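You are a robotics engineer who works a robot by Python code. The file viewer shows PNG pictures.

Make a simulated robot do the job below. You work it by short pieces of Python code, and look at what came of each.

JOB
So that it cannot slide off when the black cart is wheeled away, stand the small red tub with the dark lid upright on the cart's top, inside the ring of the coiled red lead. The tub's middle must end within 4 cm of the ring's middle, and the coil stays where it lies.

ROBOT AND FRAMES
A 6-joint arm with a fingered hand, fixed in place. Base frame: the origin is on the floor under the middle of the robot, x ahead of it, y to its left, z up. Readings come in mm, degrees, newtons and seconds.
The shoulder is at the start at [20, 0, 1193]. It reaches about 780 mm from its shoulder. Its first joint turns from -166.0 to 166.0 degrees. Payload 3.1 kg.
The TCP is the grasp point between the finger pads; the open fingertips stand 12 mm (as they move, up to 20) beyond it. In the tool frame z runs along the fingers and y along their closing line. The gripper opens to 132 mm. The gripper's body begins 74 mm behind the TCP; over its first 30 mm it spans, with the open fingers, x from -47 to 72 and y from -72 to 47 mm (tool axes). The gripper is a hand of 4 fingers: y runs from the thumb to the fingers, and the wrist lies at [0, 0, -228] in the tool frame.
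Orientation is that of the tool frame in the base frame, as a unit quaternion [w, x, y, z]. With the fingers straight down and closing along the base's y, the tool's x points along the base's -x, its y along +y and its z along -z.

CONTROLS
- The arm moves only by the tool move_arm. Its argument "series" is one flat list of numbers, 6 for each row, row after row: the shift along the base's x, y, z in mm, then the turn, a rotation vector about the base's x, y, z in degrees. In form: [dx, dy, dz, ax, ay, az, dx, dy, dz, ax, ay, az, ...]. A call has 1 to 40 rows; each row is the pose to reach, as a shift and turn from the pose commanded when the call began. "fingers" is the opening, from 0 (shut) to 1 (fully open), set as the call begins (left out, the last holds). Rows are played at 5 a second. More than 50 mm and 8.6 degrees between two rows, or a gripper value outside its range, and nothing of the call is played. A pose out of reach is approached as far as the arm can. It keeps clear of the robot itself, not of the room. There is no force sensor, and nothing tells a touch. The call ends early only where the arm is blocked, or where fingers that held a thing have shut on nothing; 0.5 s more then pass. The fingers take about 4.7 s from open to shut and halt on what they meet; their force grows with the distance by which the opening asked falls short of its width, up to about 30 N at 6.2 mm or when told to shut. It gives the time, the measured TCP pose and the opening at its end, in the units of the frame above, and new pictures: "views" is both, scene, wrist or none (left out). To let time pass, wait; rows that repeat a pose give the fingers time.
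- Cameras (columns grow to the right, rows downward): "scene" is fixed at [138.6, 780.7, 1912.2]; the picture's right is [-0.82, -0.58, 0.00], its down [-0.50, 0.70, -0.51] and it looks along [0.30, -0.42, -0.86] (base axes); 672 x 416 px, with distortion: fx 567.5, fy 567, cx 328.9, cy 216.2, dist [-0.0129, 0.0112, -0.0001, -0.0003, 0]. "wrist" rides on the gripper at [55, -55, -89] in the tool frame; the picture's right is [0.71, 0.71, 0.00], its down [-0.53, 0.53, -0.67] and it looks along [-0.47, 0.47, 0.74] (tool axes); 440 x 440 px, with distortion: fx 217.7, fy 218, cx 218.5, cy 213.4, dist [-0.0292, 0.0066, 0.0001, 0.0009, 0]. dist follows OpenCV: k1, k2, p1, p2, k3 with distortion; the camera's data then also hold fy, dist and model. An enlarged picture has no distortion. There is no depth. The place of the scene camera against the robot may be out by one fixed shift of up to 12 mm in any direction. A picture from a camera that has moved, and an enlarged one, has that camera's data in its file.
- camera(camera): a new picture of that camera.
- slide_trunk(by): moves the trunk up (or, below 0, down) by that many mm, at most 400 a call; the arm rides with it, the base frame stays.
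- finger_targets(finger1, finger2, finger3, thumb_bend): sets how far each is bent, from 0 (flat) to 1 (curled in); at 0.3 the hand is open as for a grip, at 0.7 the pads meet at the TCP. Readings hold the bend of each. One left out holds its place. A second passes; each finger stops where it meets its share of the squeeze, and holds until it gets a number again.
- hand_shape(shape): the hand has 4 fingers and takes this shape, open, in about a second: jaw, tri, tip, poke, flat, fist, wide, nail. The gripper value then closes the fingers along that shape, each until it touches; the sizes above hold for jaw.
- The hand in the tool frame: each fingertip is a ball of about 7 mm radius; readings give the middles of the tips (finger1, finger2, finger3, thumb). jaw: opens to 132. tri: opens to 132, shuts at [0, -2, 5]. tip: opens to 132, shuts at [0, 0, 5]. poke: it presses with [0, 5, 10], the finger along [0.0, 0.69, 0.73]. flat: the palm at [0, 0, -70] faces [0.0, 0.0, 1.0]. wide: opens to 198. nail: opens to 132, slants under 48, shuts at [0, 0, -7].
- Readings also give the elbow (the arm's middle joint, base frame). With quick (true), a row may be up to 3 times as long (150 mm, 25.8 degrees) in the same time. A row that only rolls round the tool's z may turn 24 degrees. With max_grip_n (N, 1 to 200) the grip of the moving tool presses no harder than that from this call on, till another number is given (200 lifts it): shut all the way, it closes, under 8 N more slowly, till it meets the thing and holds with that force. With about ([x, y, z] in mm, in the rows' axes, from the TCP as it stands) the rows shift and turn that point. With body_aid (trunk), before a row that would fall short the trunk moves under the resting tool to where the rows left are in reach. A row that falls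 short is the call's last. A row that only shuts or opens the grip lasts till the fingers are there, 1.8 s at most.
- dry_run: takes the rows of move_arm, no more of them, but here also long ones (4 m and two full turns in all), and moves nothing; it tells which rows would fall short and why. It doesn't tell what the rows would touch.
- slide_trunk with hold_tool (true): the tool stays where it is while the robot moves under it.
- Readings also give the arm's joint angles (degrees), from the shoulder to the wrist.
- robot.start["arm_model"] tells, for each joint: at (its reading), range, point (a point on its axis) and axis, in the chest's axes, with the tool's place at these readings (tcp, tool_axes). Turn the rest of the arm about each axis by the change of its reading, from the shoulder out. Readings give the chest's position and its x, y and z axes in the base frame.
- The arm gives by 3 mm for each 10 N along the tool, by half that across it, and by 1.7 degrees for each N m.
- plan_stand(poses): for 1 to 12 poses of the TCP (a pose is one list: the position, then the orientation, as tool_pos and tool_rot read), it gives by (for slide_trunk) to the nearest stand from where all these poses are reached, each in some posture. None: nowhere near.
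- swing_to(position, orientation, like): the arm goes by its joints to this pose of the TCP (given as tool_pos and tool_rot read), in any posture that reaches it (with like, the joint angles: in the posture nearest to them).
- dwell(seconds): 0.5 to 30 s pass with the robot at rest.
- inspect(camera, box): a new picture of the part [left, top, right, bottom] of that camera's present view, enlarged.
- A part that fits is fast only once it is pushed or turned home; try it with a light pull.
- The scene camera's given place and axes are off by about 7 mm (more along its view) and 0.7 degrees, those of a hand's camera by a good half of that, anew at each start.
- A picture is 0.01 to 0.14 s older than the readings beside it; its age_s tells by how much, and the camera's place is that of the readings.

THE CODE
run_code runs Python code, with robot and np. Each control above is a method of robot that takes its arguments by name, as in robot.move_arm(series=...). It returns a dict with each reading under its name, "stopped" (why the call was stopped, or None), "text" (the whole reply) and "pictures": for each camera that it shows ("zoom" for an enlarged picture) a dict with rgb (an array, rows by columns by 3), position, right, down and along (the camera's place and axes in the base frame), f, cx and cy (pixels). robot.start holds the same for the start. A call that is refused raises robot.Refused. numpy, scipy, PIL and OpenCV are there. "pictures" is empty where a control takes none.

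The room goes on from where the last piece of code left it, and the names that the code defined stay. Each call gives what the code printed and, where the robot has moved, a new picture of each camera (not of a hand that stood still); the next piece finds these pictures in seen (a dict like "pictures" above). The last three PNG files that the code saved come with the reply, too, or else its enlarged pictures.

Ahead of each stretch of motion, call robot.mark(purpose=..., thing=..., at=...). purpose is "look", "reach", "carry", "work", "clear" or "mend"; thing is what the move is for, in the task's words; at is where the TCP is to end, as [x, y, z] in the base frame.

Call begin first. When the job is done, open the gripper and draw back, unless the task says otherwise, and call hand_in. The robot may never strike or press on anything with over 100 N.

Request:
begin()

```text
The code runs in /workdir/runs/start0.
time_s: 0.0
tool_pos: [390.6, 56.1, 1202.5]
tool_rot: [-0.001, 0.0, 1.0, -0.001]
finger_gap: 132.0
shape: jaw
bend: [0.3, 0.3, 0.3, 0.3]
fingertips: [[72.1, 0.2, 4.6], [0.4, 71.3, 4.6], [-72.2, 0.6, 4.6], [-0.2, -72.4, 4.6]]
joint angles: [-8.5, 14.5, 0.0, 86.6, 0.0, 78.9, -81.5]
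elbow: [121.6, 15.7, 1450.1]
trunk travel left (down, up): [-318.0, 68.0]
chest position: [1.7, 1.8, 1192.4]
chest axes: [[1.0, 0.0002, -0.001], [-0.0002, 1.0, -0.0009], [0.001, 0.0009, 1.0]]
at 0 s; pictures: scene, wrist
```

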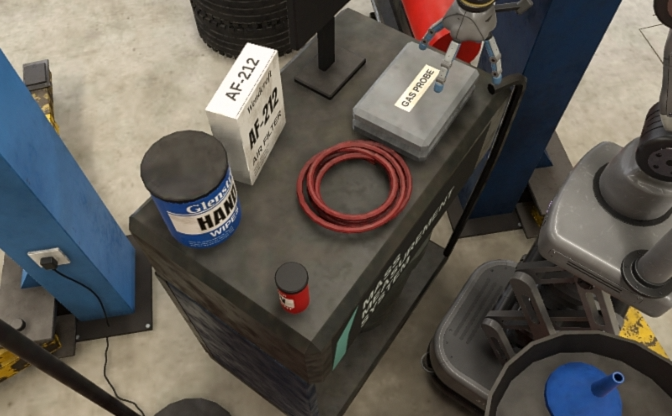

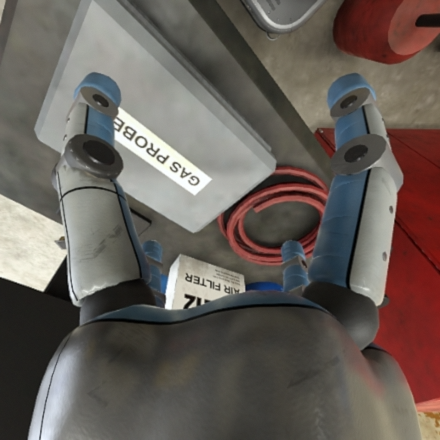

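```python
s=robot.start
print({k:v for k,v in s.items() if k not in('pictures',)})
for n,p in s['pictures'].items():
    print(n,{k:v for k,v in p.items() if k!='rgb'})
z1=robot.inspect(camera='scene',box=[252,245,332,325])
z2=robot.inspect(camera='scene',box=[285,120,425,250])
z3=robot.inspect(camera='scene',box=[400,0,530,110])
for z in (z1,z2,z3):
    print({k:(v if k!='rgb' else v.shape) for k,v in z['pictures']['zoom'].items()})
```

```text
{'stopped': None, 'text': 'time_s: 0.0\ntool_pos: [390.6, 56.1, 1202.5]\ntool_rot: [-0.001, 0.0, 1.0, -0.001]\nfinger_gap: 132.0\nshape: jaw\nbend: [0.3, 0.3, 0.3, 0.3]\nfingertips: [[72.1, 0.2, 4.6], [0.4, 71.3, 4.6], [-72.2, 0.6, 4.6], [-0.2, -72.4, 4.6]]\njoint angles: [-8.5, 14.5, 0.0, 86.6, 0.0, 78.9, -81.5]\nelbow: [121.6, 15.7, 1450.1]\ntrunk travel left (down, up): [-318.0, 68.0]\nchest position: [1.7, 1.8, 1192.4]\nchest axes: [[1.0, 0.0002, -0.001], [-0.0002, 1.0, -0.0009], [0.001, 0.0009, 1.0]]', 'time_s': 0.0, 'tool_pos': [390.6, 56.1, 1202.5], 'tool_rot': [-0.001, 0.0, 1.0, -0.001], 'finger_gap': 132.0, 'shape': 'jaw', 'bend': [0.3, 0.3, 0.3, 0.3], 'fingertips': [[72.1, 0.2, 4.6], [0.4, 71.3, 4.6], [-72.2, 0.6, 4.6], [-0.2, -72.4, 4.6]], 'joint angles': [-8.5, 14.5, 0.0, 86.6, 0.0, 78.9, -81.5], 'elbow': [121.6, 15.7, 1450.1], 'trunk travel left (down, up)': [-318.0, 68.0], 'chest position': [1.7, 1.8, 1192.4], 'chest axes': [[1.0, 0.0002, -0.001], [-0.0002, 1.0, -0.0009], [0.001, 0.0009, 1.0]], 'arm_model': {'at': [-8.51, 14.52, 0.0, 86.62, 0.0, 78.86, -81.5], 'range': [[-164.0, 164.0], [-84.0, 118.0], [0.0, 0.0], [2.0, 147.0], [-164.0, 164.0], [-115.0, 115.0], [-172.0, 172.0]], 'point': [[19.0, -0.9, -150.4], [18.9, -1.0, 0.7], [39.2, 1.9, 80.5], [118.9, 13.7, 258.3], [209.2, 27.2, 274.7], [387.6, 53.9, 239.4], [387.7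, 54.0, 169.4]], 'axis': [[0.001, 0.0009, -1.0], [-0.148, 0.989, 0.0007], [0.0, 0.0, 0.0], [-0.148, 0.989, 0.0007], [0.9706, 0.1453, -0.192], [-0.148, 0.989, 0.0007], [0.001, 0.0008, -1.0]], 'slides': [False, False, False, False, False, False, False], 'tcp': [387.9, 54.1, 11.5], 'tool_axes': [[-1.0, -0.0002, -0.001], [-0.0002, 1.0, 0.0008], [0.001, 0.0008, -1.0]]}}
scene {'position': array([ 138.6,  780.7, 1912.2]), 'right': array([-0.816 , -0.5781,  0.    ]), 'down': array([-0.4967,  0.7011, -0.5116]), 'along': array([ 0.2957, -0.4174, -0.8592]), 'f': 567.5, 'cx': 328.9, 'cy': 216.2, 'fy': 567.0, 'dist': array([-0.0129,  0.0112, -0.0001, -0.0003,  0.    ]), 'model': 'radial', 'age_s': 0.088}
wrist {'position': array([ 3.3490e+02, -4.0000e-01,  1.2915e+03]), 'right': array([-7.075e-01,  7.067e-01, -1.000e-04]), 'down': array([0.5267, 0.5274, 0.6666]), 'along': array([ 0.4713,  0.4716, -0.7454]), 'f': 217.7, 'cx': 218.5, 'cy': 213.4, 'fy': 218.0, 'dist': array([-0.0292,  0.0066,  0.0001,  0.0009,  0.    ]), 'model': 'radial', 'age_s': 0.035}
{'position': array([ 138.6,  780.7, 1912.2]), 'right': array([-0.816 , -0.5781,  0.    ]), 'down': array([-0.4967,  0.7011, -0.5116]), 'along': array([ 0.2957, -0.4174, -0.8592]), 'f': 2944.8, 'cx': 527.5, 'cy': -149.5, 'age_s': 0.088, 'rgb': (416, 672, 3)}
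{'position': array([ 138.6,  780.7, 1912.2]), 'right': array([-0.816 , -0.5781,  0.    ]), 'down': array([-0.4967,  0.7011, -0.5116]), 'along': array([ 0.2957, -0.4174, -0.8592]), 'f': 1813.4, 'cx': 252.4, 'cy': 307.7, 'age_s': 0.088, 'rgb': (416, 672, 3)}
{'position': array([ 138.6,  780.7, 1912.2]), 'right': array([-0.816 , -0.5781,  0.    ]), 'down': array([-0.4967,  0.7011, -0.5116]), 'along': array([ 0.2957, -0.4174, -0.8592]), 'f': 2133.5, 'cx': -177.0, 'cy': 815.7, 'age_s': 0.088, 'rgb': (416, 672, 3)}
at 0 s; pictures: 002_zoom.png, 003_zoom.png, 004_zoom.png
```

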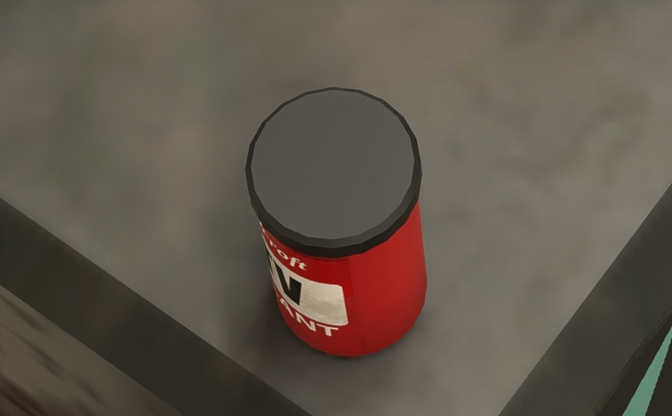

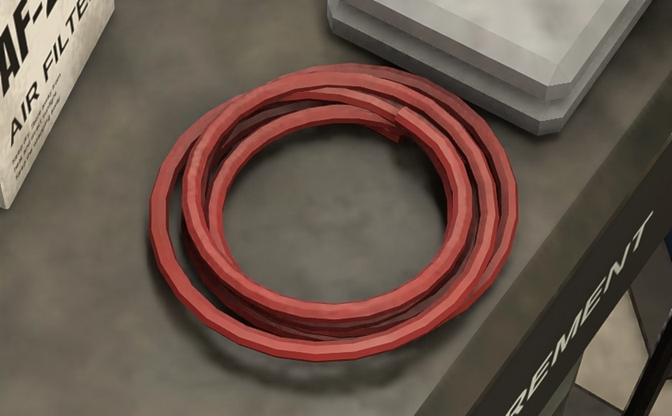

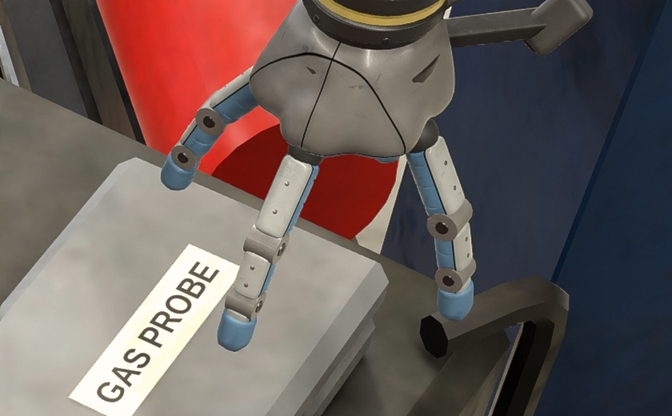

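```python
import cv2
from PIL import Image
S0=s['pictures']['scene'];W0=s['pictures']['wrist']
def ray(p,u,v):
    K=np.array([[p['f'],0,p['cx']],[0,p.get('fy',p['f']),p['cy']],[0,0,1.]])
    d=p.get('dist',None)
    x,y=cv2.undistortPoints(np.array([[[u,v]]],float),K,None if d is None else np.array(d))[0,0]
    r=x*np.array(p['right'])+y*np.array(p['down'])+np.array(p['along'])
    return np.array(p['position'],float),r/np.linalg.norm(r)
def proj(p,X):
    X=np.atleast_2d(X)-np.array(p['position'])
    R=np.array([p['right'],p['down'],p['along']])
    c=X@R.T
    K=np.array([[p['f'],0,p['cx']],[0,p.get('fy',p['f']),p['cy']],[0,0,1.]])
    d=p.get('dist',np.zeros(5))
    return cv2.projectPoints(c.reshape(-1,1,3),np.zeros(3),np.zeros(3),K,np.array(d,float))[0].reshape(-1,2)
def tri(*rs):
    A=np.zeros((3,3));b=np.zeros(3)
    for o,d in rs:
        M=np.eye(3)-np.outer(d,d);A+=M;b+=M@o
    X=np.linalg.solve(A,b)
    return X,[round(float(np.linalg.norm(np.cross(X-o,d))),1) for o,d in rs]
def onz(r,z):
    o,d=r;return o+d*(z-o[2])/d[2]
Z1,Z2,Z3=[z['pictures']['zoom'] for z in (z1,z2,z3)]
w1=robot.inspect(camera='wrist',box=[200,150,340,290])['pictures']['zoom']
w2=robot.inspect(camera='wrist',box=[90,90,290,310])['pictures']['zoom']
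s4=robot.inspect(camera='scene',box=[200,20,500,200])['pictures']['zoom']
from scipy.spatial.transform import Rotation as Rot
def Rq(q): return Rot.from_quat([q[1],q[2],q[3],q[0]])
tips=np.array(s['tool_pos'])+Rq(s['tool_rot']).apply(np.array(s['fingertips']))
print(tips,proj(Z3,tips))
```

```text
[[ 318.49094382   56.29094382 1198.04381811]
 [ 390.19065822  127.39065822 1197.75821868]
 [ 462.79065442   56.69065442 1197.75441869]
 [ 390.79094442  -16.30905558 1198.04441811]] [[421.7528722  305.26018625]
 [205.72415515 332.81736723]
 [147.71145698 176.61311752]
 [355.85543236 149.67169355]]
at 0 s; pictures: 005_zoom.png, 006_zoom.png, 007_zoom.png
```

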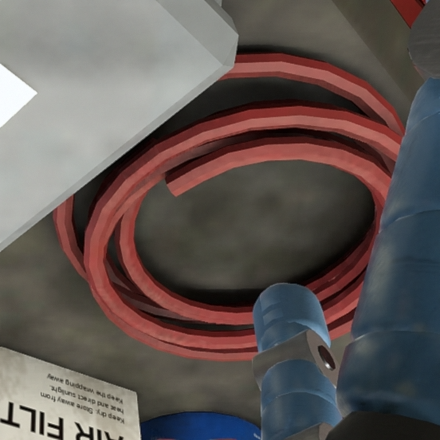

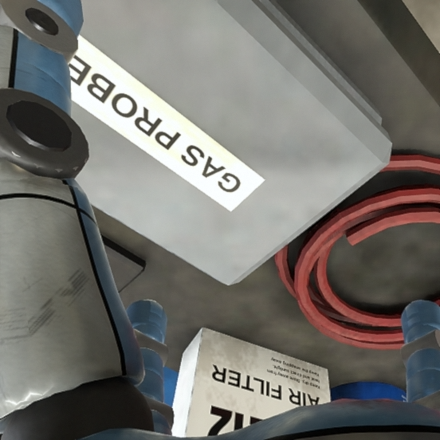

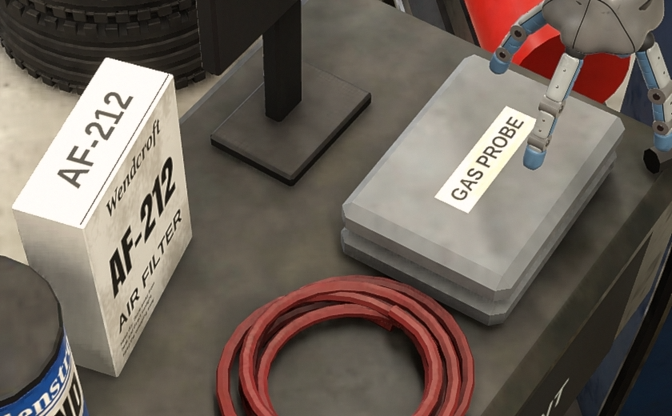

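```python
obs=np.array([[455.5,303],[235.5,333],[176,175]])
from scipy.optimize import least_squares
def corr(p,x):
    q=dict(p);R=Rot.from_rotvec(np.radians(x[3:6]))
    q['position']=np.array(p['position'])+x[:3]
    for k in('right','down','along'):q[k]=R.apply(p[k])
    return q
pairs=[((s4,467,213),(w2,264,179)),((s4,434.5,197),(w2,230,211)),((s4,292,180),(w2,145,263)),((Z2,397,137),(w1,171,189))]
def res(x):
    r=list(((proj(corr(Z3,x),tips)-obs)/2).ravel())
    r+=list(x[:3]/7)+list(x[3:]/0.5)
    return r
xc=least_squares(res,np.zeros(6)).x;print(xc,np.round(res(xc),1))
for a,b in pairs:
    print(tri(ray(corr(a[0],xc),*a[1:]),ray(*b)),tri(ray(*a),ray(*b)))
for z in (940,960,980,1000):
    print(z,onz(ray(corr(Z2,xc),335,225),z),onz(ray(corr(Z1,xc),347,282),z))
```

```text
Traceback (most recent call last):
  File "code3", line 13, in <module>
    xc=least_squares(res,np.zeros(6)).x;print(xc,np.round(res(xc),1))
       ~~~~~~~~~~~~~^^^^^^^^^^^^^^^^^
  File "code3", line 10, in res
    r=list(((proj(corr(Z3,x),tips)-obs)/2).ravel())
             ~~~~~~~~~~~~~~~~~~~~~^~~~
ValueError: operands could not be broadcast together with shapes (4,2) (3,2)
at 0 s; pictures: none, as the robot has not moved
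```

```python
def res(x):
    r=list(((proj(corr(Z3,x),tips[:3])-obs)/2).ravel())
    r+=list(x[:3]/7)+list(x[3:]/0.5)
    return r
xc=least_squares(res,np.zeros(6)).x;print(xc,np.round(res(xc),1))
for a,b in pairs:
    print(tri(ray(corr(a[0],xc),*a[1:]),ray(*b)),tri(ray(*a),ray(*b)))
for z in (900,920,940,960,980,1000):
    print(z,onz(ray(corr(Z2,xc),335,225),z),onz(ray(corr(Z1,xc),347,282),z))
```

```text
[ 5.77829952 -0.96614656 -3.72291513  0.2886753  -0.40917363  0.16754244] [-0.7  0.3  0.3 -0.4  0.3  0.1  0.8 -0.1 -0.5  0.6 -0.8  0.3]
(array([ 447.63914558,   96.61379218, 1066.03650236]), [3.7, 3.7]) (array([ 438.16776483,   92.76335593, 1074.01415897]), [1.4, 1.4])
(array([ 480.78600375,   97.67590707, 1066.24988322]), [3.2, 3.2]) (array([ 470.32788176,   93.85284901, 1074.55340656]), [1.3, 1.3])
(array([ 625.92437242,  108.20519257, 1003.2223442 ]), [5.3, 5.3]) (array([ 612.32297667,  104.89816871, 1012.48402164]), [1.9, 1.9])
(array([ 456.57591623,  206.62615832, 1022.317704  ]), [1.3, 1.3]) (array([ 448.10950231,  201.24768774, 1027.85931242]), [6.7, 6.7])
900 [492.35391109 212.11827666 900.        ] [447.28689644 484.05542641 900.        ]
920 [485.45289932 223.37516262 920.        ] [441.27964845 489.91928651 920.        ]
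940 [478.55188755 234.63204857 940.        ] [435.27240047 495.78314661 940.        ]
960 [471.65087578 245.88893453 960.        ] [429.26515248 501.64700671 960.        ]
980 [464.74986401 257.14582049 980.        ] [423.25790449 507.51086681 980.        ]
1000 [ 457.84885224  268.40270645 1000.        ] [ 417.2506565   513.37472691 1000.        ]
at 0 s; pictures: none, as the robot has not moved
```

```python
print(tri(ray(corr(Z2,xc),399,114),ray(w1,171,188)))
C1=corr(Z1,xc);C2=corr(Z2,xc)
def circ(P):
    P=np.array(P)[:,:2];A=np.c_[2*P,np.ones(len(P))];x=np.linalg.lstsq(A,(P**2).sum(1),rcond=None)[0]
    return x[:2].round(1),round(np.sqrt(x[2]+x[0]**2+x[1]**2),1)
lid=[(333,87),(281,105),(254,138),(246,170),(262,212),(297,237),(333,243),(372,234),(407,203),(421,168),(411,131),(382,101)]
base=[(284,322),(300,341),(325,354),(350,358),(378,352),(403,336),(420,312),(427,288)]
for z in (990,1000,1010):print('base',z,circ([onz(ray(C1,*p),z) for p in base]))
for z in (1070,1080,1090,1100):print('lid',z,circ([onz(ray(C1,*p),z) for p in lid]))
outer=[(150,225),(165,160),(215,105),(345,64),(440,85),(500,145),(518,205),(495,280),(420,342),(325,362),(230,338),(170,282)]
inner=[(223,210),(240,165),(290,133),(345,124),(400,140),(440,175),(447,225),(420,270),(380,295),(330,303),(270,288),(235,252)]
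for z in (1010,1020,1030):print('ring',z,circ([onz(ray(C2,*p),z) for p in outer]),circ([onz(ray(C2,*p),z) for p in inner]))
CS=corr(S0,xc)
print('wipes base',circ([onz(ray(CS,*p),1000) for p in [(168,232),(185,246),(207,249),(228,239),(240,218)]]))
for z in (1150,1170,1190):print('wipes top',z,circ([onz(ray(CS,*p),z) for p in [(141,168),(185,130),(228,160),(183,201),(155,141),(215,190)]]))
print('box',onz(ray(CS,251,185),1000),onz(ray(CS,285,126),1000))
print('cart',[onz(ray(CS,*p),1000).round() for p in [(312,343),(136,212),(505,75)]])
print(robot.dry_run(series=[27,457,-10,0,0,0, 27,457,-150,0,0,0, 27,457,-80,0,0,0, 62,220,-80,0,0,0, 62,220,-150,0,0,0])['text'])
```

```text
(array([ 456.61353574,  199.48821718, 1032.21995966]), [3.3, 3.3])
base 990 (array([418.4, 510.8]), np.float64(25.3))
base 1000 (array([415.4, 513.7]), np.float64(25.0))
base 1010 (array([412.4, 516.6]), np.float64(24.8))
lid 1070 (array([423.6, 505.1]), np.float64(26.8))
lid 1080 (array([420.2, 508.4]), np.float64(26.4))
lid 1090 (array([416.9, 511.7]), np.float64(26.1))
lid 1100 (array([413.6, 514.9]), np.float64(25.8))
ring 1010 (array([462.7, 262.2]), np.float64(108.4)) (array([460. , 265.3]), np.float64(65.5))
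ring 1020 (array([459.1, 267.9]), np.float64(107.2)) (array([456.5, 271.1]), np.float64(64.8))
ring 1030 (array([455.6, 273.7]), np.float64(106.0)) (array([453. , 276.8]), np.float64(64.0))
wipes base (array([656. , 479.4]), np.float64(69.2))
wipes top 1150 (array([664.6, 471.5]), np.float64(73.2))
wipes top 1170 (array([650.9, 479.6]), np.float64(71.2))
wipes top 1190 (array([637.1, 487.8]), np.float64(69.3))
box [ 628.38249151  373.38898762 1000.        ] [ 664.44219687  219.6929932  1000.        ]
cart [array([ 346.,  558., 1000.]), array([ 767.,  545., 1000.]), array([ 359., -170., 1000.])]
would fall short: row 1, 2, 3, 4 (row 1: the arm is stretched; short by 198.0 mm and 0.0 degrees; another posture of the arm reaches the last pose; with body_aid the robot looks for a place from which the rows are in reach)
fingertips at the last pose, as now bent (base frame): [[379.0, 275.0, 1049.0], [451.0, 347.0, 1049.0], [523.0, 275.0, 1049.0], [451.0, 202.0, 1049.0]]
at 0 s; pictures: scene, wrist
```

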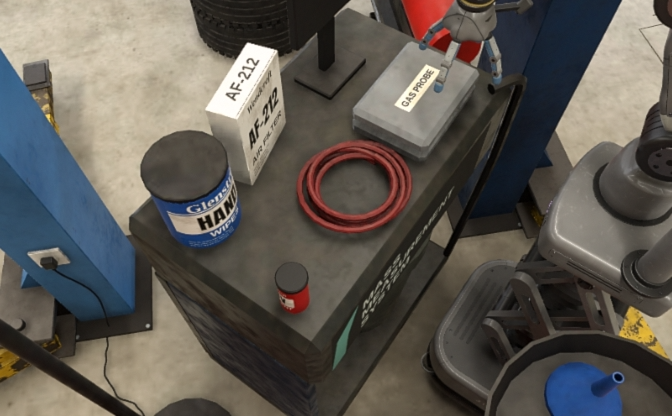

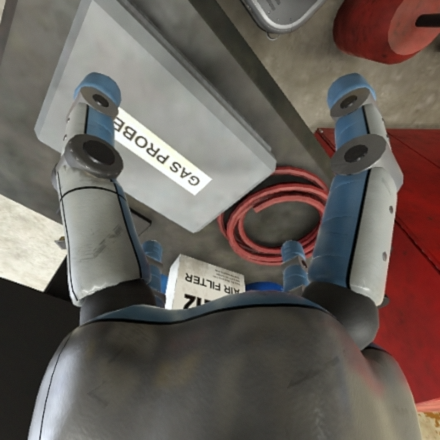

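```python
R0=Rq([0,0,1,0])
def orient(az,tilt):
    a=np.radians(az)
    ax=np.array([np.sin(a),-np.cos(a),0])
    return Rot.from_rotvec(ax*np.radians(tilt))*Rot.from_euler('z',az-45,degrees=True)*R0
cur=dict(p=np.array(s['tool_pos']),R=Rq(s['tool_rot']))
def rows(poses):
    out=[]
    for p,R in poses:
        out+=list(np.array(p)-cur['p'])+list(np.degrees((R*cur['R'].inv()).as_rotvec()))
    return [float(x) for x in out]
tub=np.array([415,514,1062.]);ring=np.array([455,273,1062.])
for tilt in (30,32,34,36):
    Rg=orient(52.5,tilt);zg=Rg.apply([0,0,1]);Rp=orient(35,tilt);zp=Rp.apply([0,0,1])
    g=tub-12*zg;pl=ring-12*zp
    print(tilt,zg.round(2),g.round(),robot.dry_run(series=rows([(g-100*zg,Rg),(g,Rg),(g+[6,8,0],Rg),(g+[0,0,30],Rg),(g+[0,-20,70],Rg),(pl+[0,0,70],Rp),(pl,Rp),(pl-120*zp,Rp)]))['text'])
```

```text
30 [ 0.3   0.4  -0.87] [ 411.  509. 1072.] every row is in reach
fingertips at the last pose, as now bent (base frame): [[336.0, 252.0, 1148.0], [408.0, 303.0, 1199.0], [467.0, 219.0, 1199.0], [394.0, 168.0, 1147.0]]
32 [ 0.32  0.42 -0.85] [ 411.  509. 1072.] every row is in reach
fingertips at the last pose, as now bent (base frame): [[334.0, 250.0, 1144.0], [404.0, 300.0, 1198.0], [463.0, 217.0, 1198.0], [392.0, 166.0, 1144.0]]
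34 [ 0.34  0.44 -0.83] [ 411.  509. 1072.] every row is in reach
fingertips at the last pose, as now bent (base frame): [[332.0, 249.0, 1140.0], [401.0, 297.0, 1197.0], [459.0, 214.0, 1197.0], [390.0, 165.0, 1140.0]]
36 [ 0.36  0.47 -0.81] [ 411.  508. 1072.] every row is in reach
fingertips at the last pose, as now bent (base frame): [[329.0, 247.0, 1136.0], [397.0, 295.0, 1196.0], [455.0, 211.0, 1196.0], [388.0, 163.0, 1136.0]]
at 0 s; pictures: scene, wrist
```

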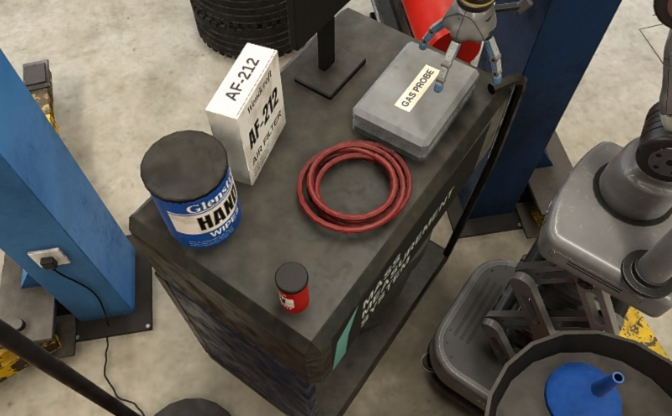

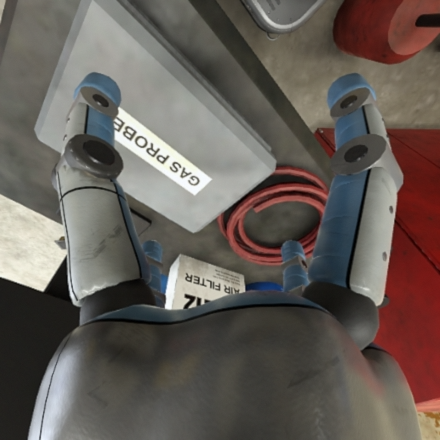

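```python
TILT=32
Rg=orient(52.5,TILT);zg=Rg.apply([0,0,1]);g=tub-12*zg
def ease(t): return 0.5-0.5*np.cos(np.pi*t)
def slerp(Ra,Rb,t): return Rot.from_rotvec((Rb*Ra.inv()).as_rotvec()*t)*Ra
def line(p,R,n):
    return [(cur['p']+(np.array(p)-cur['p'])*ease(i/n),slerp(cur['R'],R,ease(i/n))) for i in range(1,n+1)]
def go(poses,**k):
    r=robot.move_arm(series=rows(poses),**k)
    if r['stopped'] is None: cur['p'],cur['R']=np.array(poses[-1][0]),poses[-1][1]
    else: cur['p'],cur['R']=np.array(r['tool_pos']),Rq(r['tool_rot'])
    print(r['text']);return r
pre=g-100*zg
robot.mark(purpose='reach',thing='small red tub with the dark lid',at=[float(x) for x in g.round()])
r1=go(line(pre,Rg,15),fingers=0.8)
print(pre)
```

```text
time_s: 4.2
tool_pos: [378.6, 465.5, 1158.6]
tool_rot: [0.182, -0.064, 0.959, 0.207]
finger_gap: 104.1
shape: jaw
bend: [0.38, 0.38, 0.38, 0.39]
fingertips: [[59.3, -0.5, 5.4], [-0.1, 59.5, 4.7], [-59.2, 0.0, 5.4], [-0.6, -59.2, 4.5]]
joint angles: [-52.3, 37.8, 0.0, 66.8, 0.3, 43.2, -45.4]
elbow: [139.9, 154.0, 1389.7]
joints allow a turn about the tool's z of: [210.0, -120.0]
trunk travel left (down, up): [-318.0, 68.0]
chest position: [1.8, 1.6, 1193.6]
chest axes: [[1.0, 0.0, -0.0008], [0.0, 1.0, -0.0017], [0.0008, 0.0017, 1.0]]
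[ 378.86942624  466.91371954 1156.98138677]
at 4 s; pictures: scene, wrist
```

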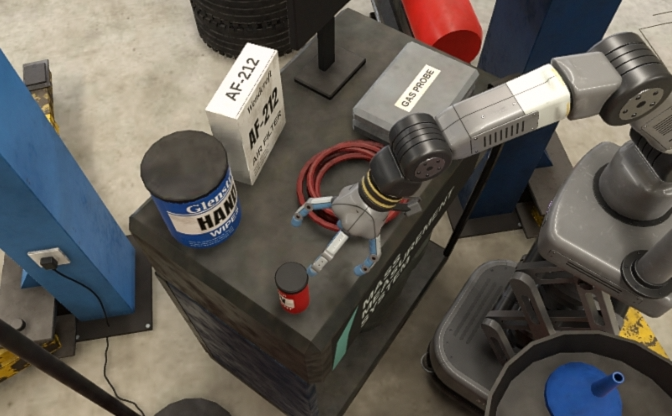

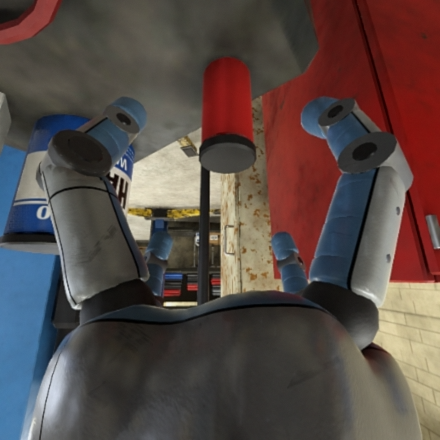

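```python
W1=seen['wrist'];S1=seen['scene']
wz=robot.inspect(camera='wrist',box=[160,48,295,183])['pictures']['zoom']
sz=robot.inspect(camera='scene',box=[265,190,405,320])['pictures']['zoom']
tips1=np.array(r1['tool_pos'])+Rq(r1['tool_rot']).apply(np.array(r1['fingertips']))
print(tips1,proj(corr(sz,xc),tips1),proj(W1,tips1))
print(proj(wz,[[415,514,1095],[415,514,1000]]))
```

```text
[[ 325.55683821  464.50550298 1131.556813  ]
 [ 368.41916179  521.39289702 1176.894387  ]
 [ 435.1344176   470.57732493 1176.26013583]
 [ 392.33775044  413.78004941 1132.87897894]] [[406.26647524 267.45183538]
 [257.49867414 268.67462418]
 [207.11405058 112.70364902]
 [351.54368759 118.2560604 ]] [[316.83724743 129.98522989]
 [281.07775684 253.67342119]
 [158.68879639 252.9049576 ]
 [121.52588681 133.45473336]]
[[195.41161512 374.94206462]
 [194.52017891 104.5287465 ]]
at 4 s; pictures: 017_zoom.png, 018_zoom.png
```

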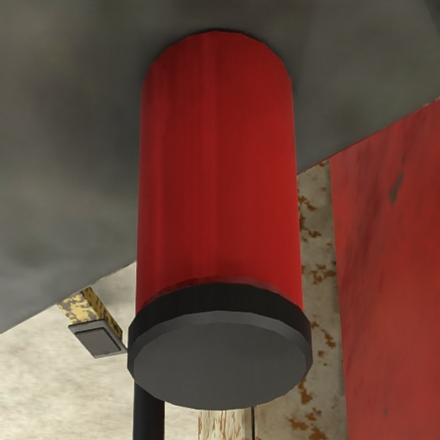

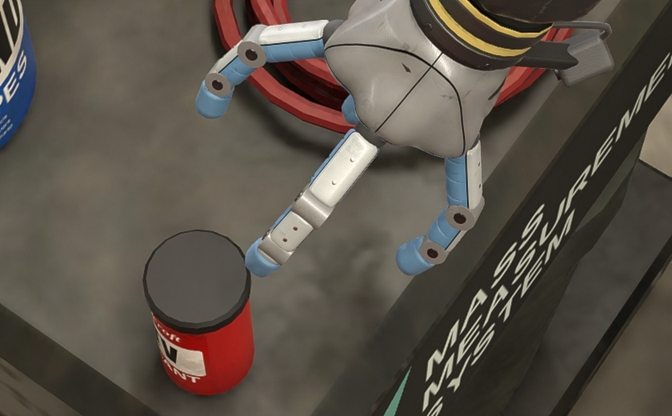

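```python
ims=[]
wt=[]
for i,(u,v) in enumerate(proj(W1,tips1)):
    z=robot.inspect(camera='wrist',box=[int(u-45),int(v-45),int(u+45),int(v+45)])['pictures']['zoom'];wt.append(z)
    im=z['rgb'].copy();c=proj(z,tips1[i])[0]
    d=np.dot(tips1[i]-z['position'],z['along'])
    cv2.circle(im,(int(c[0]),int(c[1])),int(7*z['f']/d),(255,255,0),1);ims.append(im);print(c,d,z['f'])
Image.fromarray(np.vstack([np.hstack(ims[:2]),np.hstack(ims[2:])])).save('tips.png')
```

```text
[221.64944129 227.08221849] 92.62602267716935 1036.1
[218.83012106 221.80601554] 148.52348332283074 1052.7
[225.06759203 222.79157491] 148.88332695073768 1049.7
[225.17692259 224.5958571 ] 92.5516384881221 1030.3
at 4 s; pictures: tips.png
```

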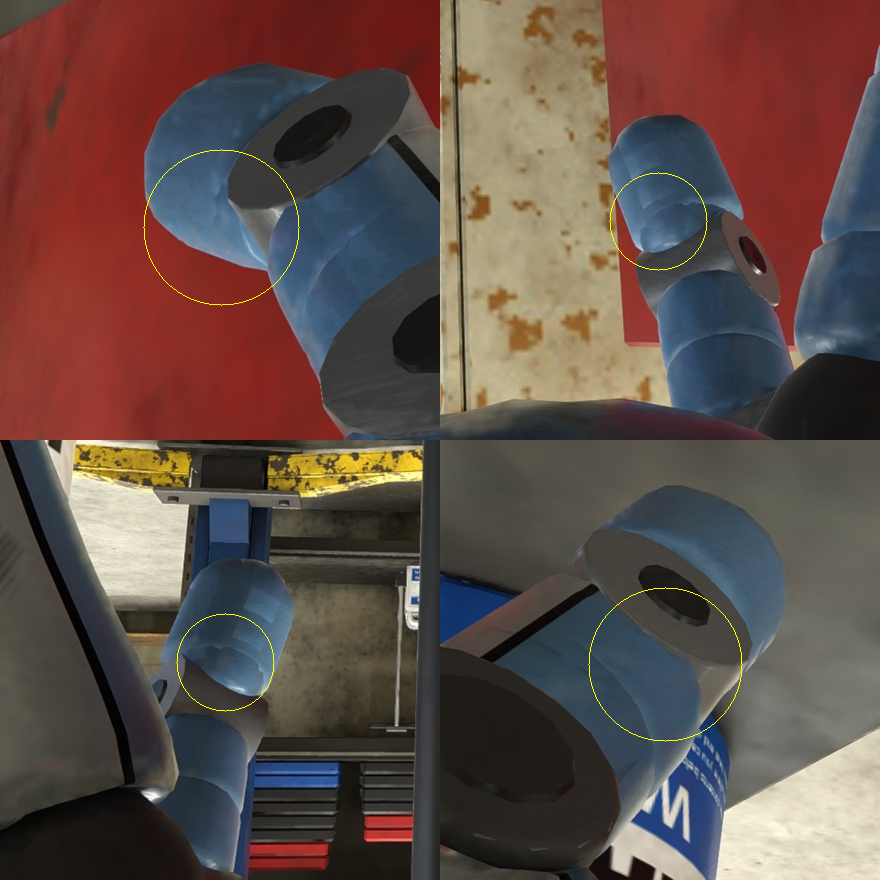

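```python
def corrw(p,x,R):
    return corr(p,np.r_[R.apply(x[:3]),R.apply(x[3:6])])
RT0=Rq(s['tool_rot']);RT1=Rq(r1['tool_rot'])
wobs=np.array([[228,172],[218,163],[244,167],[266,152]])
sobs1=np.array([[412,260],[261,261],[210,103]])
wlid=[(133,370),(145,338),(180,316),(215,310),(257,314),(292,329),(309,360),(296,386),(265,403),(220,410),(175,405),(145,390)]
wbase=[(146,77),(162,51),(187,35),(213,30),(241,33),(266,45),(285,68)]
pairs=[((s4,467,213),(w2,264,179)),((s4,434.5,197),(w2,230,211)),((s4,292,180),(w2,145,263)),((Z2,399,114),(w1,171,188))]
def res(x):
    xs,xw=x[:6],x[6:12];cx,cy,z0,h,rb,rl=x[12:18]
    r=[]
    r+=list(((proj(corr(Z3,xs),tips[:3])-obs)/3).ravel())
    r+=list(((proj(corr(sz,xs),tips1[:3])-sobs1)/3).ravel())
    for i in range(4): r+=list((proj(corrw(wt[i],xw,RT1),tips1[i])[0]-wobs[i])/(14 if i in(0,3) else 8))
    def cr(p,pts,z,rad): return [(np.linalg.norm(onz(ray(p,*q),z)[:2]-[cx,cy])-rad)/0.7 for q in pts]
    r+=cr(corr(Z1,xs),lid,z0+h,rl)+cr(corr(Z1,xs),base,z0,rb)
    r+=cr(corrw(wz,xw,RT1),wlid,z0+h,rl-0.5)+cr(corrw(wz,xw,RT1),wbase,z0,rb)
    for a,b in pairs:
        (o1,d1),(o2,d2)=ray(corr(a[0],xs),*a[1:]),ray(corrw(b[0],xw,RT0),*b[1:])
        n=np.cross(d1,d2);r.append(np.dot(o1-o2,n)/np.linalg.norm(n)/1.5)
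    r+=list(xs[:3]/7)+list(xs[3:]/0.5)+list(xw[:3]/3)+list(xw[3:]/0.3)
    return np.array(r)
F=least_squares(res,np.r_[xc,np.zeros(6),415,514,1000,95,25,26],diff_step=None,x_scale=1.0)
X=F.x;print(X.round(2));print(res(X).round(1));print(np.sqrt(np.diag(np.linalg.inv(F.jac.T@F.jac))).round(1))
xs,xw=X[:6],X[6:12]
for a,b in pairs: print(tri(ray(corr(a[0],xs),*a[1:]),ray(corrw(b[0],xw,RT0),*b[1:])))
C2=corr(Z2,xs)
for z in (1010,1020,1030,1040):print('ring',z,circ([onz(ray(C2,*p),z) for p in outer]),circ([onz(ray(C2,*p),z) for p in inner]))
```

```text
[ 6.68000e+00  7.26000e+00 -1.73000e+00  2.00000e-02 -1.70000e-01
  1.90000e-01 -3.74000e+00  1.88000e+00 -7.93000e+00  4.50000e-01
  1.10000e-01  1.00000e-01  4.12340e+02  5.18280e+02  1.00386e+03
  9.44000e+01  2.49500e+01  2.62400e+01]
[-0.8 -0.1  0.4 -1.   0.6 -0.3 -1.4  0.  -0.1 -0.3  0.1  0.8 -0.3 -0.9
  1.   0.7  0.1  0.2 -0.3  0.4 -0.2 -0.3 -0.3  0.2 -0.3 -0.9 -1.  -0.7
 -0.7  0.4 -0.7 -1.  -0.   0.2  0.2  0.5  0.4  0.2 -0.   0.5 -1.4 -1.
  1.6  2.   1.4  0.4 -1.1 -0.2  1.   1.2  1.3  0.1 -0.9  0.2  0.4  0.1
 -0.2 -0.4 -1.1  0.3 -0.5  1.7 -0.3  1.   1.  -0.2  0.  -0.3  0.4 -1.2
  0.6 -2.6  1.5  0.4  0.3]
[3.1 2.6 4.  0.2 0.2 0.1 0.8 0.9 1.  0.2 0.2 0.2 0.8 0.8 1.9 1.4 0.5 0.2]
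(array([ 449.57412658,   98.23993578, 1068.25184356]), [0.2, 0.2])
(array([ 482.74402812,   99.20001693, 1068.84869556]), [0.4, 0.4])
(array([ 627.85363218,  109.03122935, 1005.79149393]), [1.3, 1.3])
(array([ 458.35491418,  201.63140019, 1034.02138822]), [0.2, 0.2])
ring 1010 (array([461.1, 264.5]), np.float64(108.8)) (array([458.4, 267.7]), np.float64(65.8))
ring 1020 (array([457.6, 270.3]), np.float64(107.6)) (array([455. , 273.5]), np.float64(65.0))
ring 1030 (array([454.1, 276.1]), np.float64(106.4)) (array([451.5, 279.3]), np.float64(64.3))
ring 1040 (array([450.6, 281.9]), np.float64(105.2)) (array([448., 285.]), np.float64(63.6))
at 4 s; pictures: none, as the robot has not moved
```

```python
tub=np.array([412.3,518.0,1064.]);g=tub-5*zg
path=line(g,Rg,7)
d=robot.dry_run(series=rows(path));print(d['text'])
if d['text'].startswith('every row'):
    robot.mark(purpose='reach',thing='small red tub with the dark lid',at=[float(x) for x in g.round()])
    r2=go(path)
```

```text
every row is in reach
fingertips at the last pose, as now bent (base frame): [[356.0, 514.0, 1043.0], [399.0, 571.0, 1088.0], [465.0, 520.0, 1088.0], [422.0, 464.0, 1043.0]]
time_s: 5.9
tool_pos: [409.5, 515.1, 1070.0]
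tool_rot: [0.181, -0.063, 0.959, 0.207]
finger_gap: 104.1
shape: jaw
bend: [0.38, 0.38, 0.38, 0.39]
fingertips: [[59.3, -0.5, 5.4], [-0.1, 59.5, 4.7], [-59.2, 0.0, 5.4], [-0.6, -59.2, 4.5]]
joint angles: [-52.9, 59.2, 0.0, 46.4, -0.2, 42.3, -44.6]
elbow: [170.0, 204.9, 1304.6]
joints allow a turn about the tool's z of: [210.0, -120.0]
trunk travel left (down, up): [-318.0, 68.0]
chest position: [2.1, 2.0, 1193.6]
chest axes: [[1.0, 0.0, -0.0011], [0.0, 1.0, -0.002], [0.0011, 0.002, 1.0]]
at 6 s; pictures: scene, wrist
```

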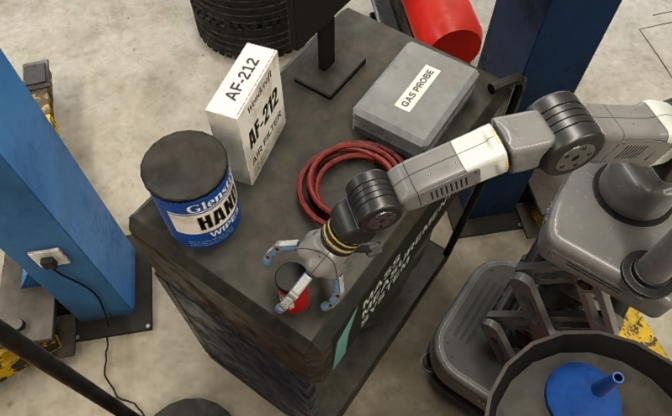

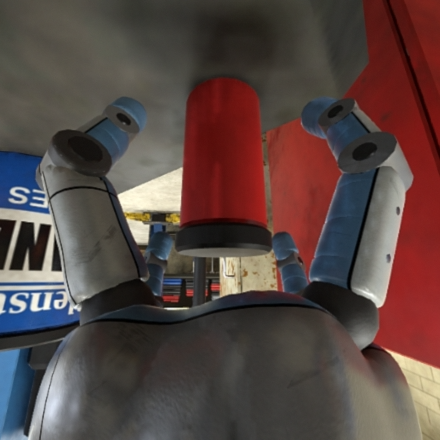

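```python
W2=seen['wrist']
robot.mark(purpose='reach',thing='small red tub with the dark lid',at=[float(x) for x in g.round()])
r3=go([(g,Rg)],fingers=0,max_grip_n=14,views='both')
sz3=robot.inspect(camera='scene',box=[245,225,365,330])['pictures']['zoom']
```

```text
time_s: 9.2
tool_pos: [409.8, 516.2, 1069.9]
tool_rot: [0.181, -0.063, 0.959, 0.207]
finger_gap: 47.2
shape: jaw
bend: [0.59, 0.54, 0.53, 0.57]
fingertips: [[26.8, -0.1, 4.7], [0.0, 33.6, 4.5], [-35.3, 0.0, 4.4], [-0.3, -25.6, 3.6]]
joint angles: [-52.9, 59.2, 0.0, 46.6, -0.2, 42.2, -44.5]
elbow: [170.0, 204.9, 1304.6]
joints allow a turn about the tool's z of: [210.0, -120.0]
trunk travel left (down, up): [-318.0, 68.0]
chest position: [2.1, 2.0, 1193.6]
chest axes: [[1.0, 0.0, -0.0011], [0.0, 1.0, -0.002], [0.0011, 0.002, 1.0]]
at 9 s; pictures: scene, wrist, 027_zoom.png
```

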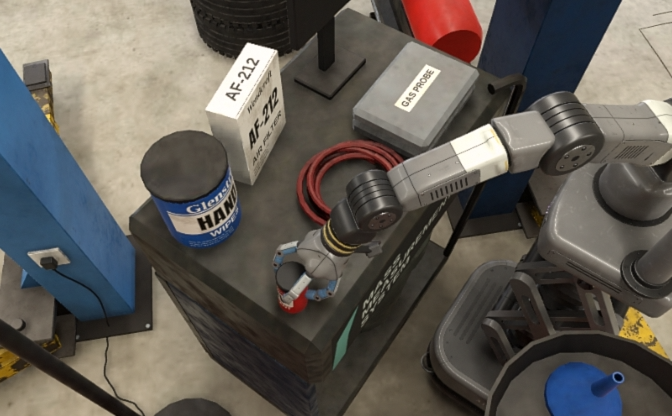

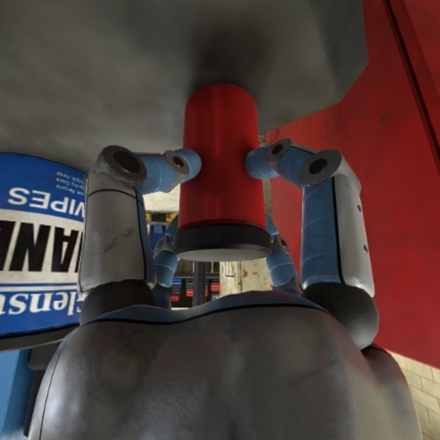

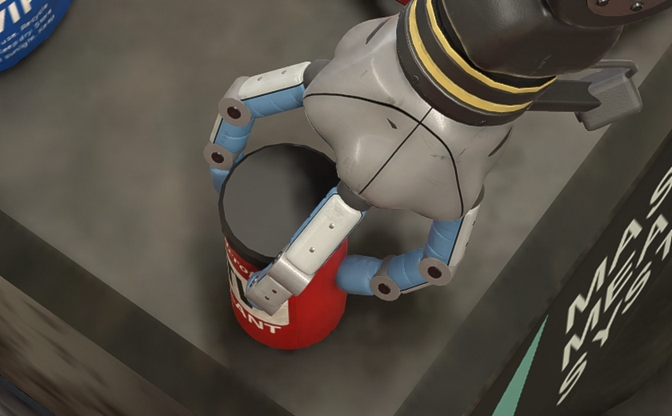

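```python
wz3=robot.inspect(camera='wrist',box=[120,70,325,275])['pictures']['zoom']
def draw(p,c,ax=(0,0,1),h=94.4,col=(0,255,0)):
    im=p['rgb'].copy();ax=np.array(ax,float);ax/=np.linalg.norm(ax)
    e1=np.cross(ax,[1,0,0]);e1/=np.linalg.norm(e1);e2=np.cross(ax,e1)
    t=np.linspace(0,2*np.pi,40)[:,None]
    for hh,rr in((0,25),(h,26.2)):
        for q in proj(p,np.array(c)+ax*hh+rr*(np.cos(t)*e1+np.sin(t)*e2)):cv2.circle(im,(int(round(q[0])),int(round(q[1]))),1,col,-1)
    return im
a=draw(corrw(W2,xw,Rq(r2['tool_rot'])),X[12:15]);b=draw(corrw(wz3,xw,Rq(r3['tool_rot'])),X[12:15])
Image.fromarray(a).resize((880,880)).save('a.png');Image.fromarray(b).resize((880,880)).save('b.png');Image.fromarray(draw(corr(sz3,xs),X[12:15])).save('c.png')
```

```text
at 9 s; pictures: a.png, b.png, c.png
```

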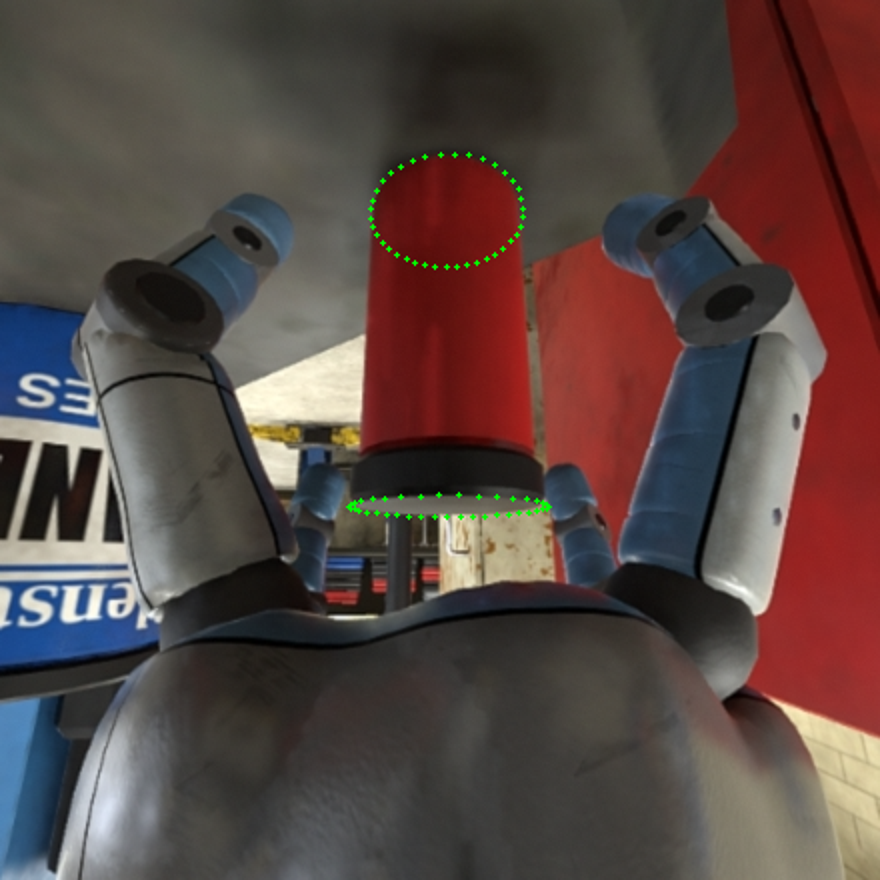

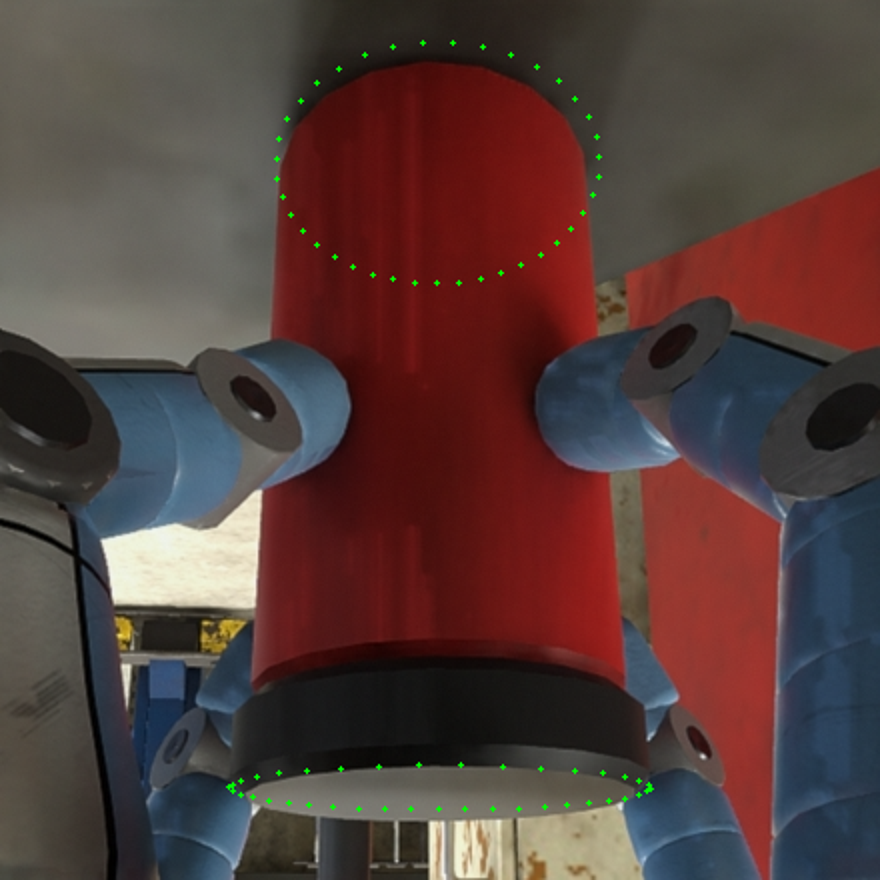

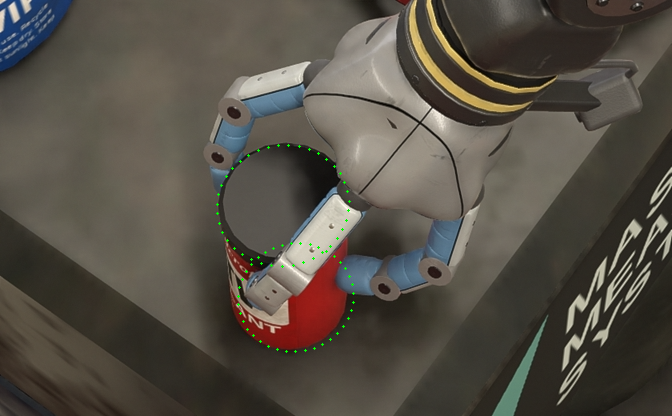

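```python
AZ=33
Rp=orient(AZ,TILT-2.5);zp=Rp.apply([0,0,1])
ring=np.array([453,277,1064.]);pl=ring-5*zp
def bez(P,t):
    P=[np.array(p,float) for p in P]
    while len(P)>1:P=[a+(b-a)*t for a,b in zip(P[:-1],P[1:])]
    return P[0]
ctrl=[g,g+[0,0,95],pl+[-6,40,105],pl+[0,0,55]]
n=14
path=[]
for i in range(1,n+1):
    t=ease(i/n);p=bez(ctrl,t);path.append((p,slerp(Rg,Rp,(g[1]-p[1])/(g[1]-pl[1]))))
print(np.array([p for p,_ in path]).round())
d=robot.dry_run(series=rows(path));print(d['text'])
if d['text'].startswith('every row'):
    robot.mark(purpose='carry',thing='small red tub with the dark lid',at=[float(x) for x in pl.round()])
    r4=go(path,views='both')
    wz4=robot.inspect(camera='wrist',box=[120,70,325,275])['pictures']['zoom']
    sz4=robot.inspect(camera='scene',box=[285,110,425,240])['pictures']['zoom']
```

```text
[[ 411.  516. 1072.]
 [ 411.  514. 1082.]
 [ 412.  509. 1096.]
 [ 414.  497. 1113.]
 [ 418.  476. 1129.]
 [ 423.  446. 1142.]
 [ 429.  411. 1150.]
 [ 435.  374. 1153.]
 [ 440.  340. 1151.]
 [ 445.  313. 1145.]
 [ 448.  294. 1138.]
 [ 450.  283. 1130.]
 [ 451.  277. 1125.]
 [ 451.  276. 1123.]]
every row is in reach
fingertips at the last pose, as now bent (base frame): [[428.0, 283.0, 1111.0], [456.0, 308.0, 1132.0], [483.0, 267.0, 1134.0], [448.0, 252.0, 1112.0]]
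time_s: 12.5
tool_pos: [449.5, 275.5, 1126.5]
tool_rot: [0.201, 0.099, 0.961, 0.161]
finger_gap: 44.1
shape: jaw
bend: [0.62, 0.55, 0.53, 0.58]
fingertips: [[20.8, 1.3, 4.3], [-0.3, 32.0, 5.9], [-34.2, -0.3, 5.0], [0.4, -22.8, 3.7]]
joint angles: [-32.5, 24.3, 0.0, 95.6, 0.3, 30.4, -45.9]
elbow: [139.3, 75.3, 1430.3]
joints allow a turn about the tool's z of: [220.0, -120.0]
trunk travel left (down, up): [-318.0, 68.0]
chest position: [2.2, 1.2, 1193.6]
chest axes: [[1.0, 0.0, -0.0012], [0.0, 1.0, -0.0014], [0.0012, 0.0014, 1.0]]
at 12 s; pictures: scene, wrist, 032_zoom.png, 033_zoom.png
```

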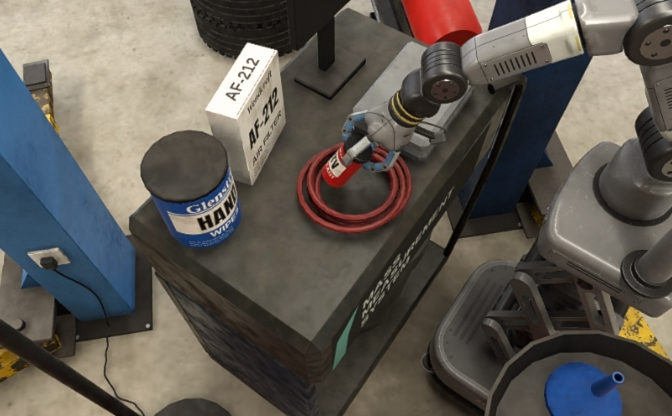

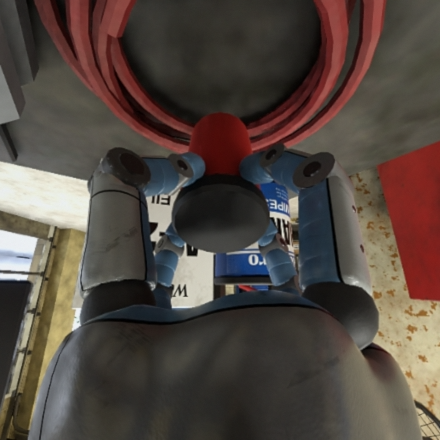

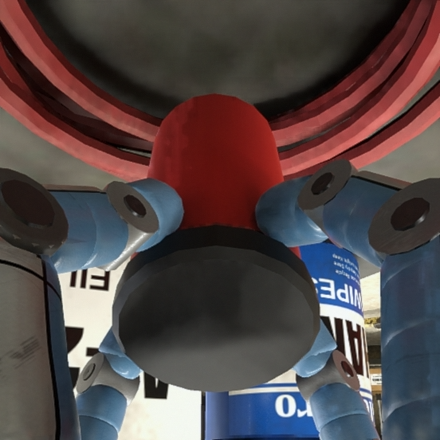

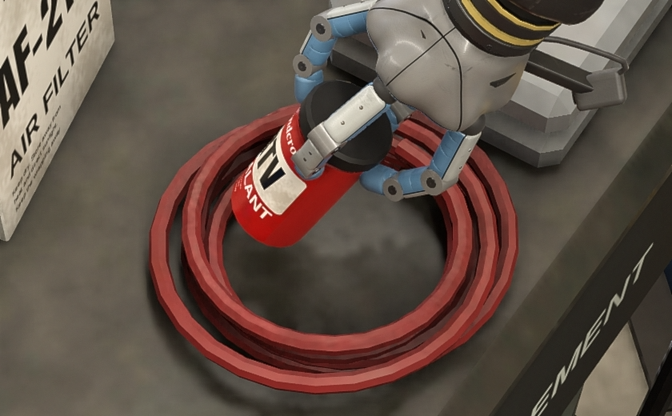

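```python
RT4=Rq(r4['tool_rot'])
W4=seen['wrist']
Image.fromarray(wz4['rgb']).resize((880,880),Image.BICUBIC).save('a.png')
sz5=robot.inspect(camera='scene',box=[310,125,380,195])['pictures']['zoom']
Image.fromarray(np.clip((sz5['rgb']/255.)**0.7*255,0,255).astype('uint8')).resize((1344,832),Image.BICUBIC).save('b.png')
wz5=robot.inspect(camera='wrist',box=[120,70,325,275])['pictures']['zoom']
Image.fromarray(np.clip((wz5['rgb']/255.)**0.6*255,0,255).astype('uint8')).resize((880,880),Image.BICUBIC).save('c.png')
```

```text
at 12 s; pictures: a.png, b.png, c.png
```

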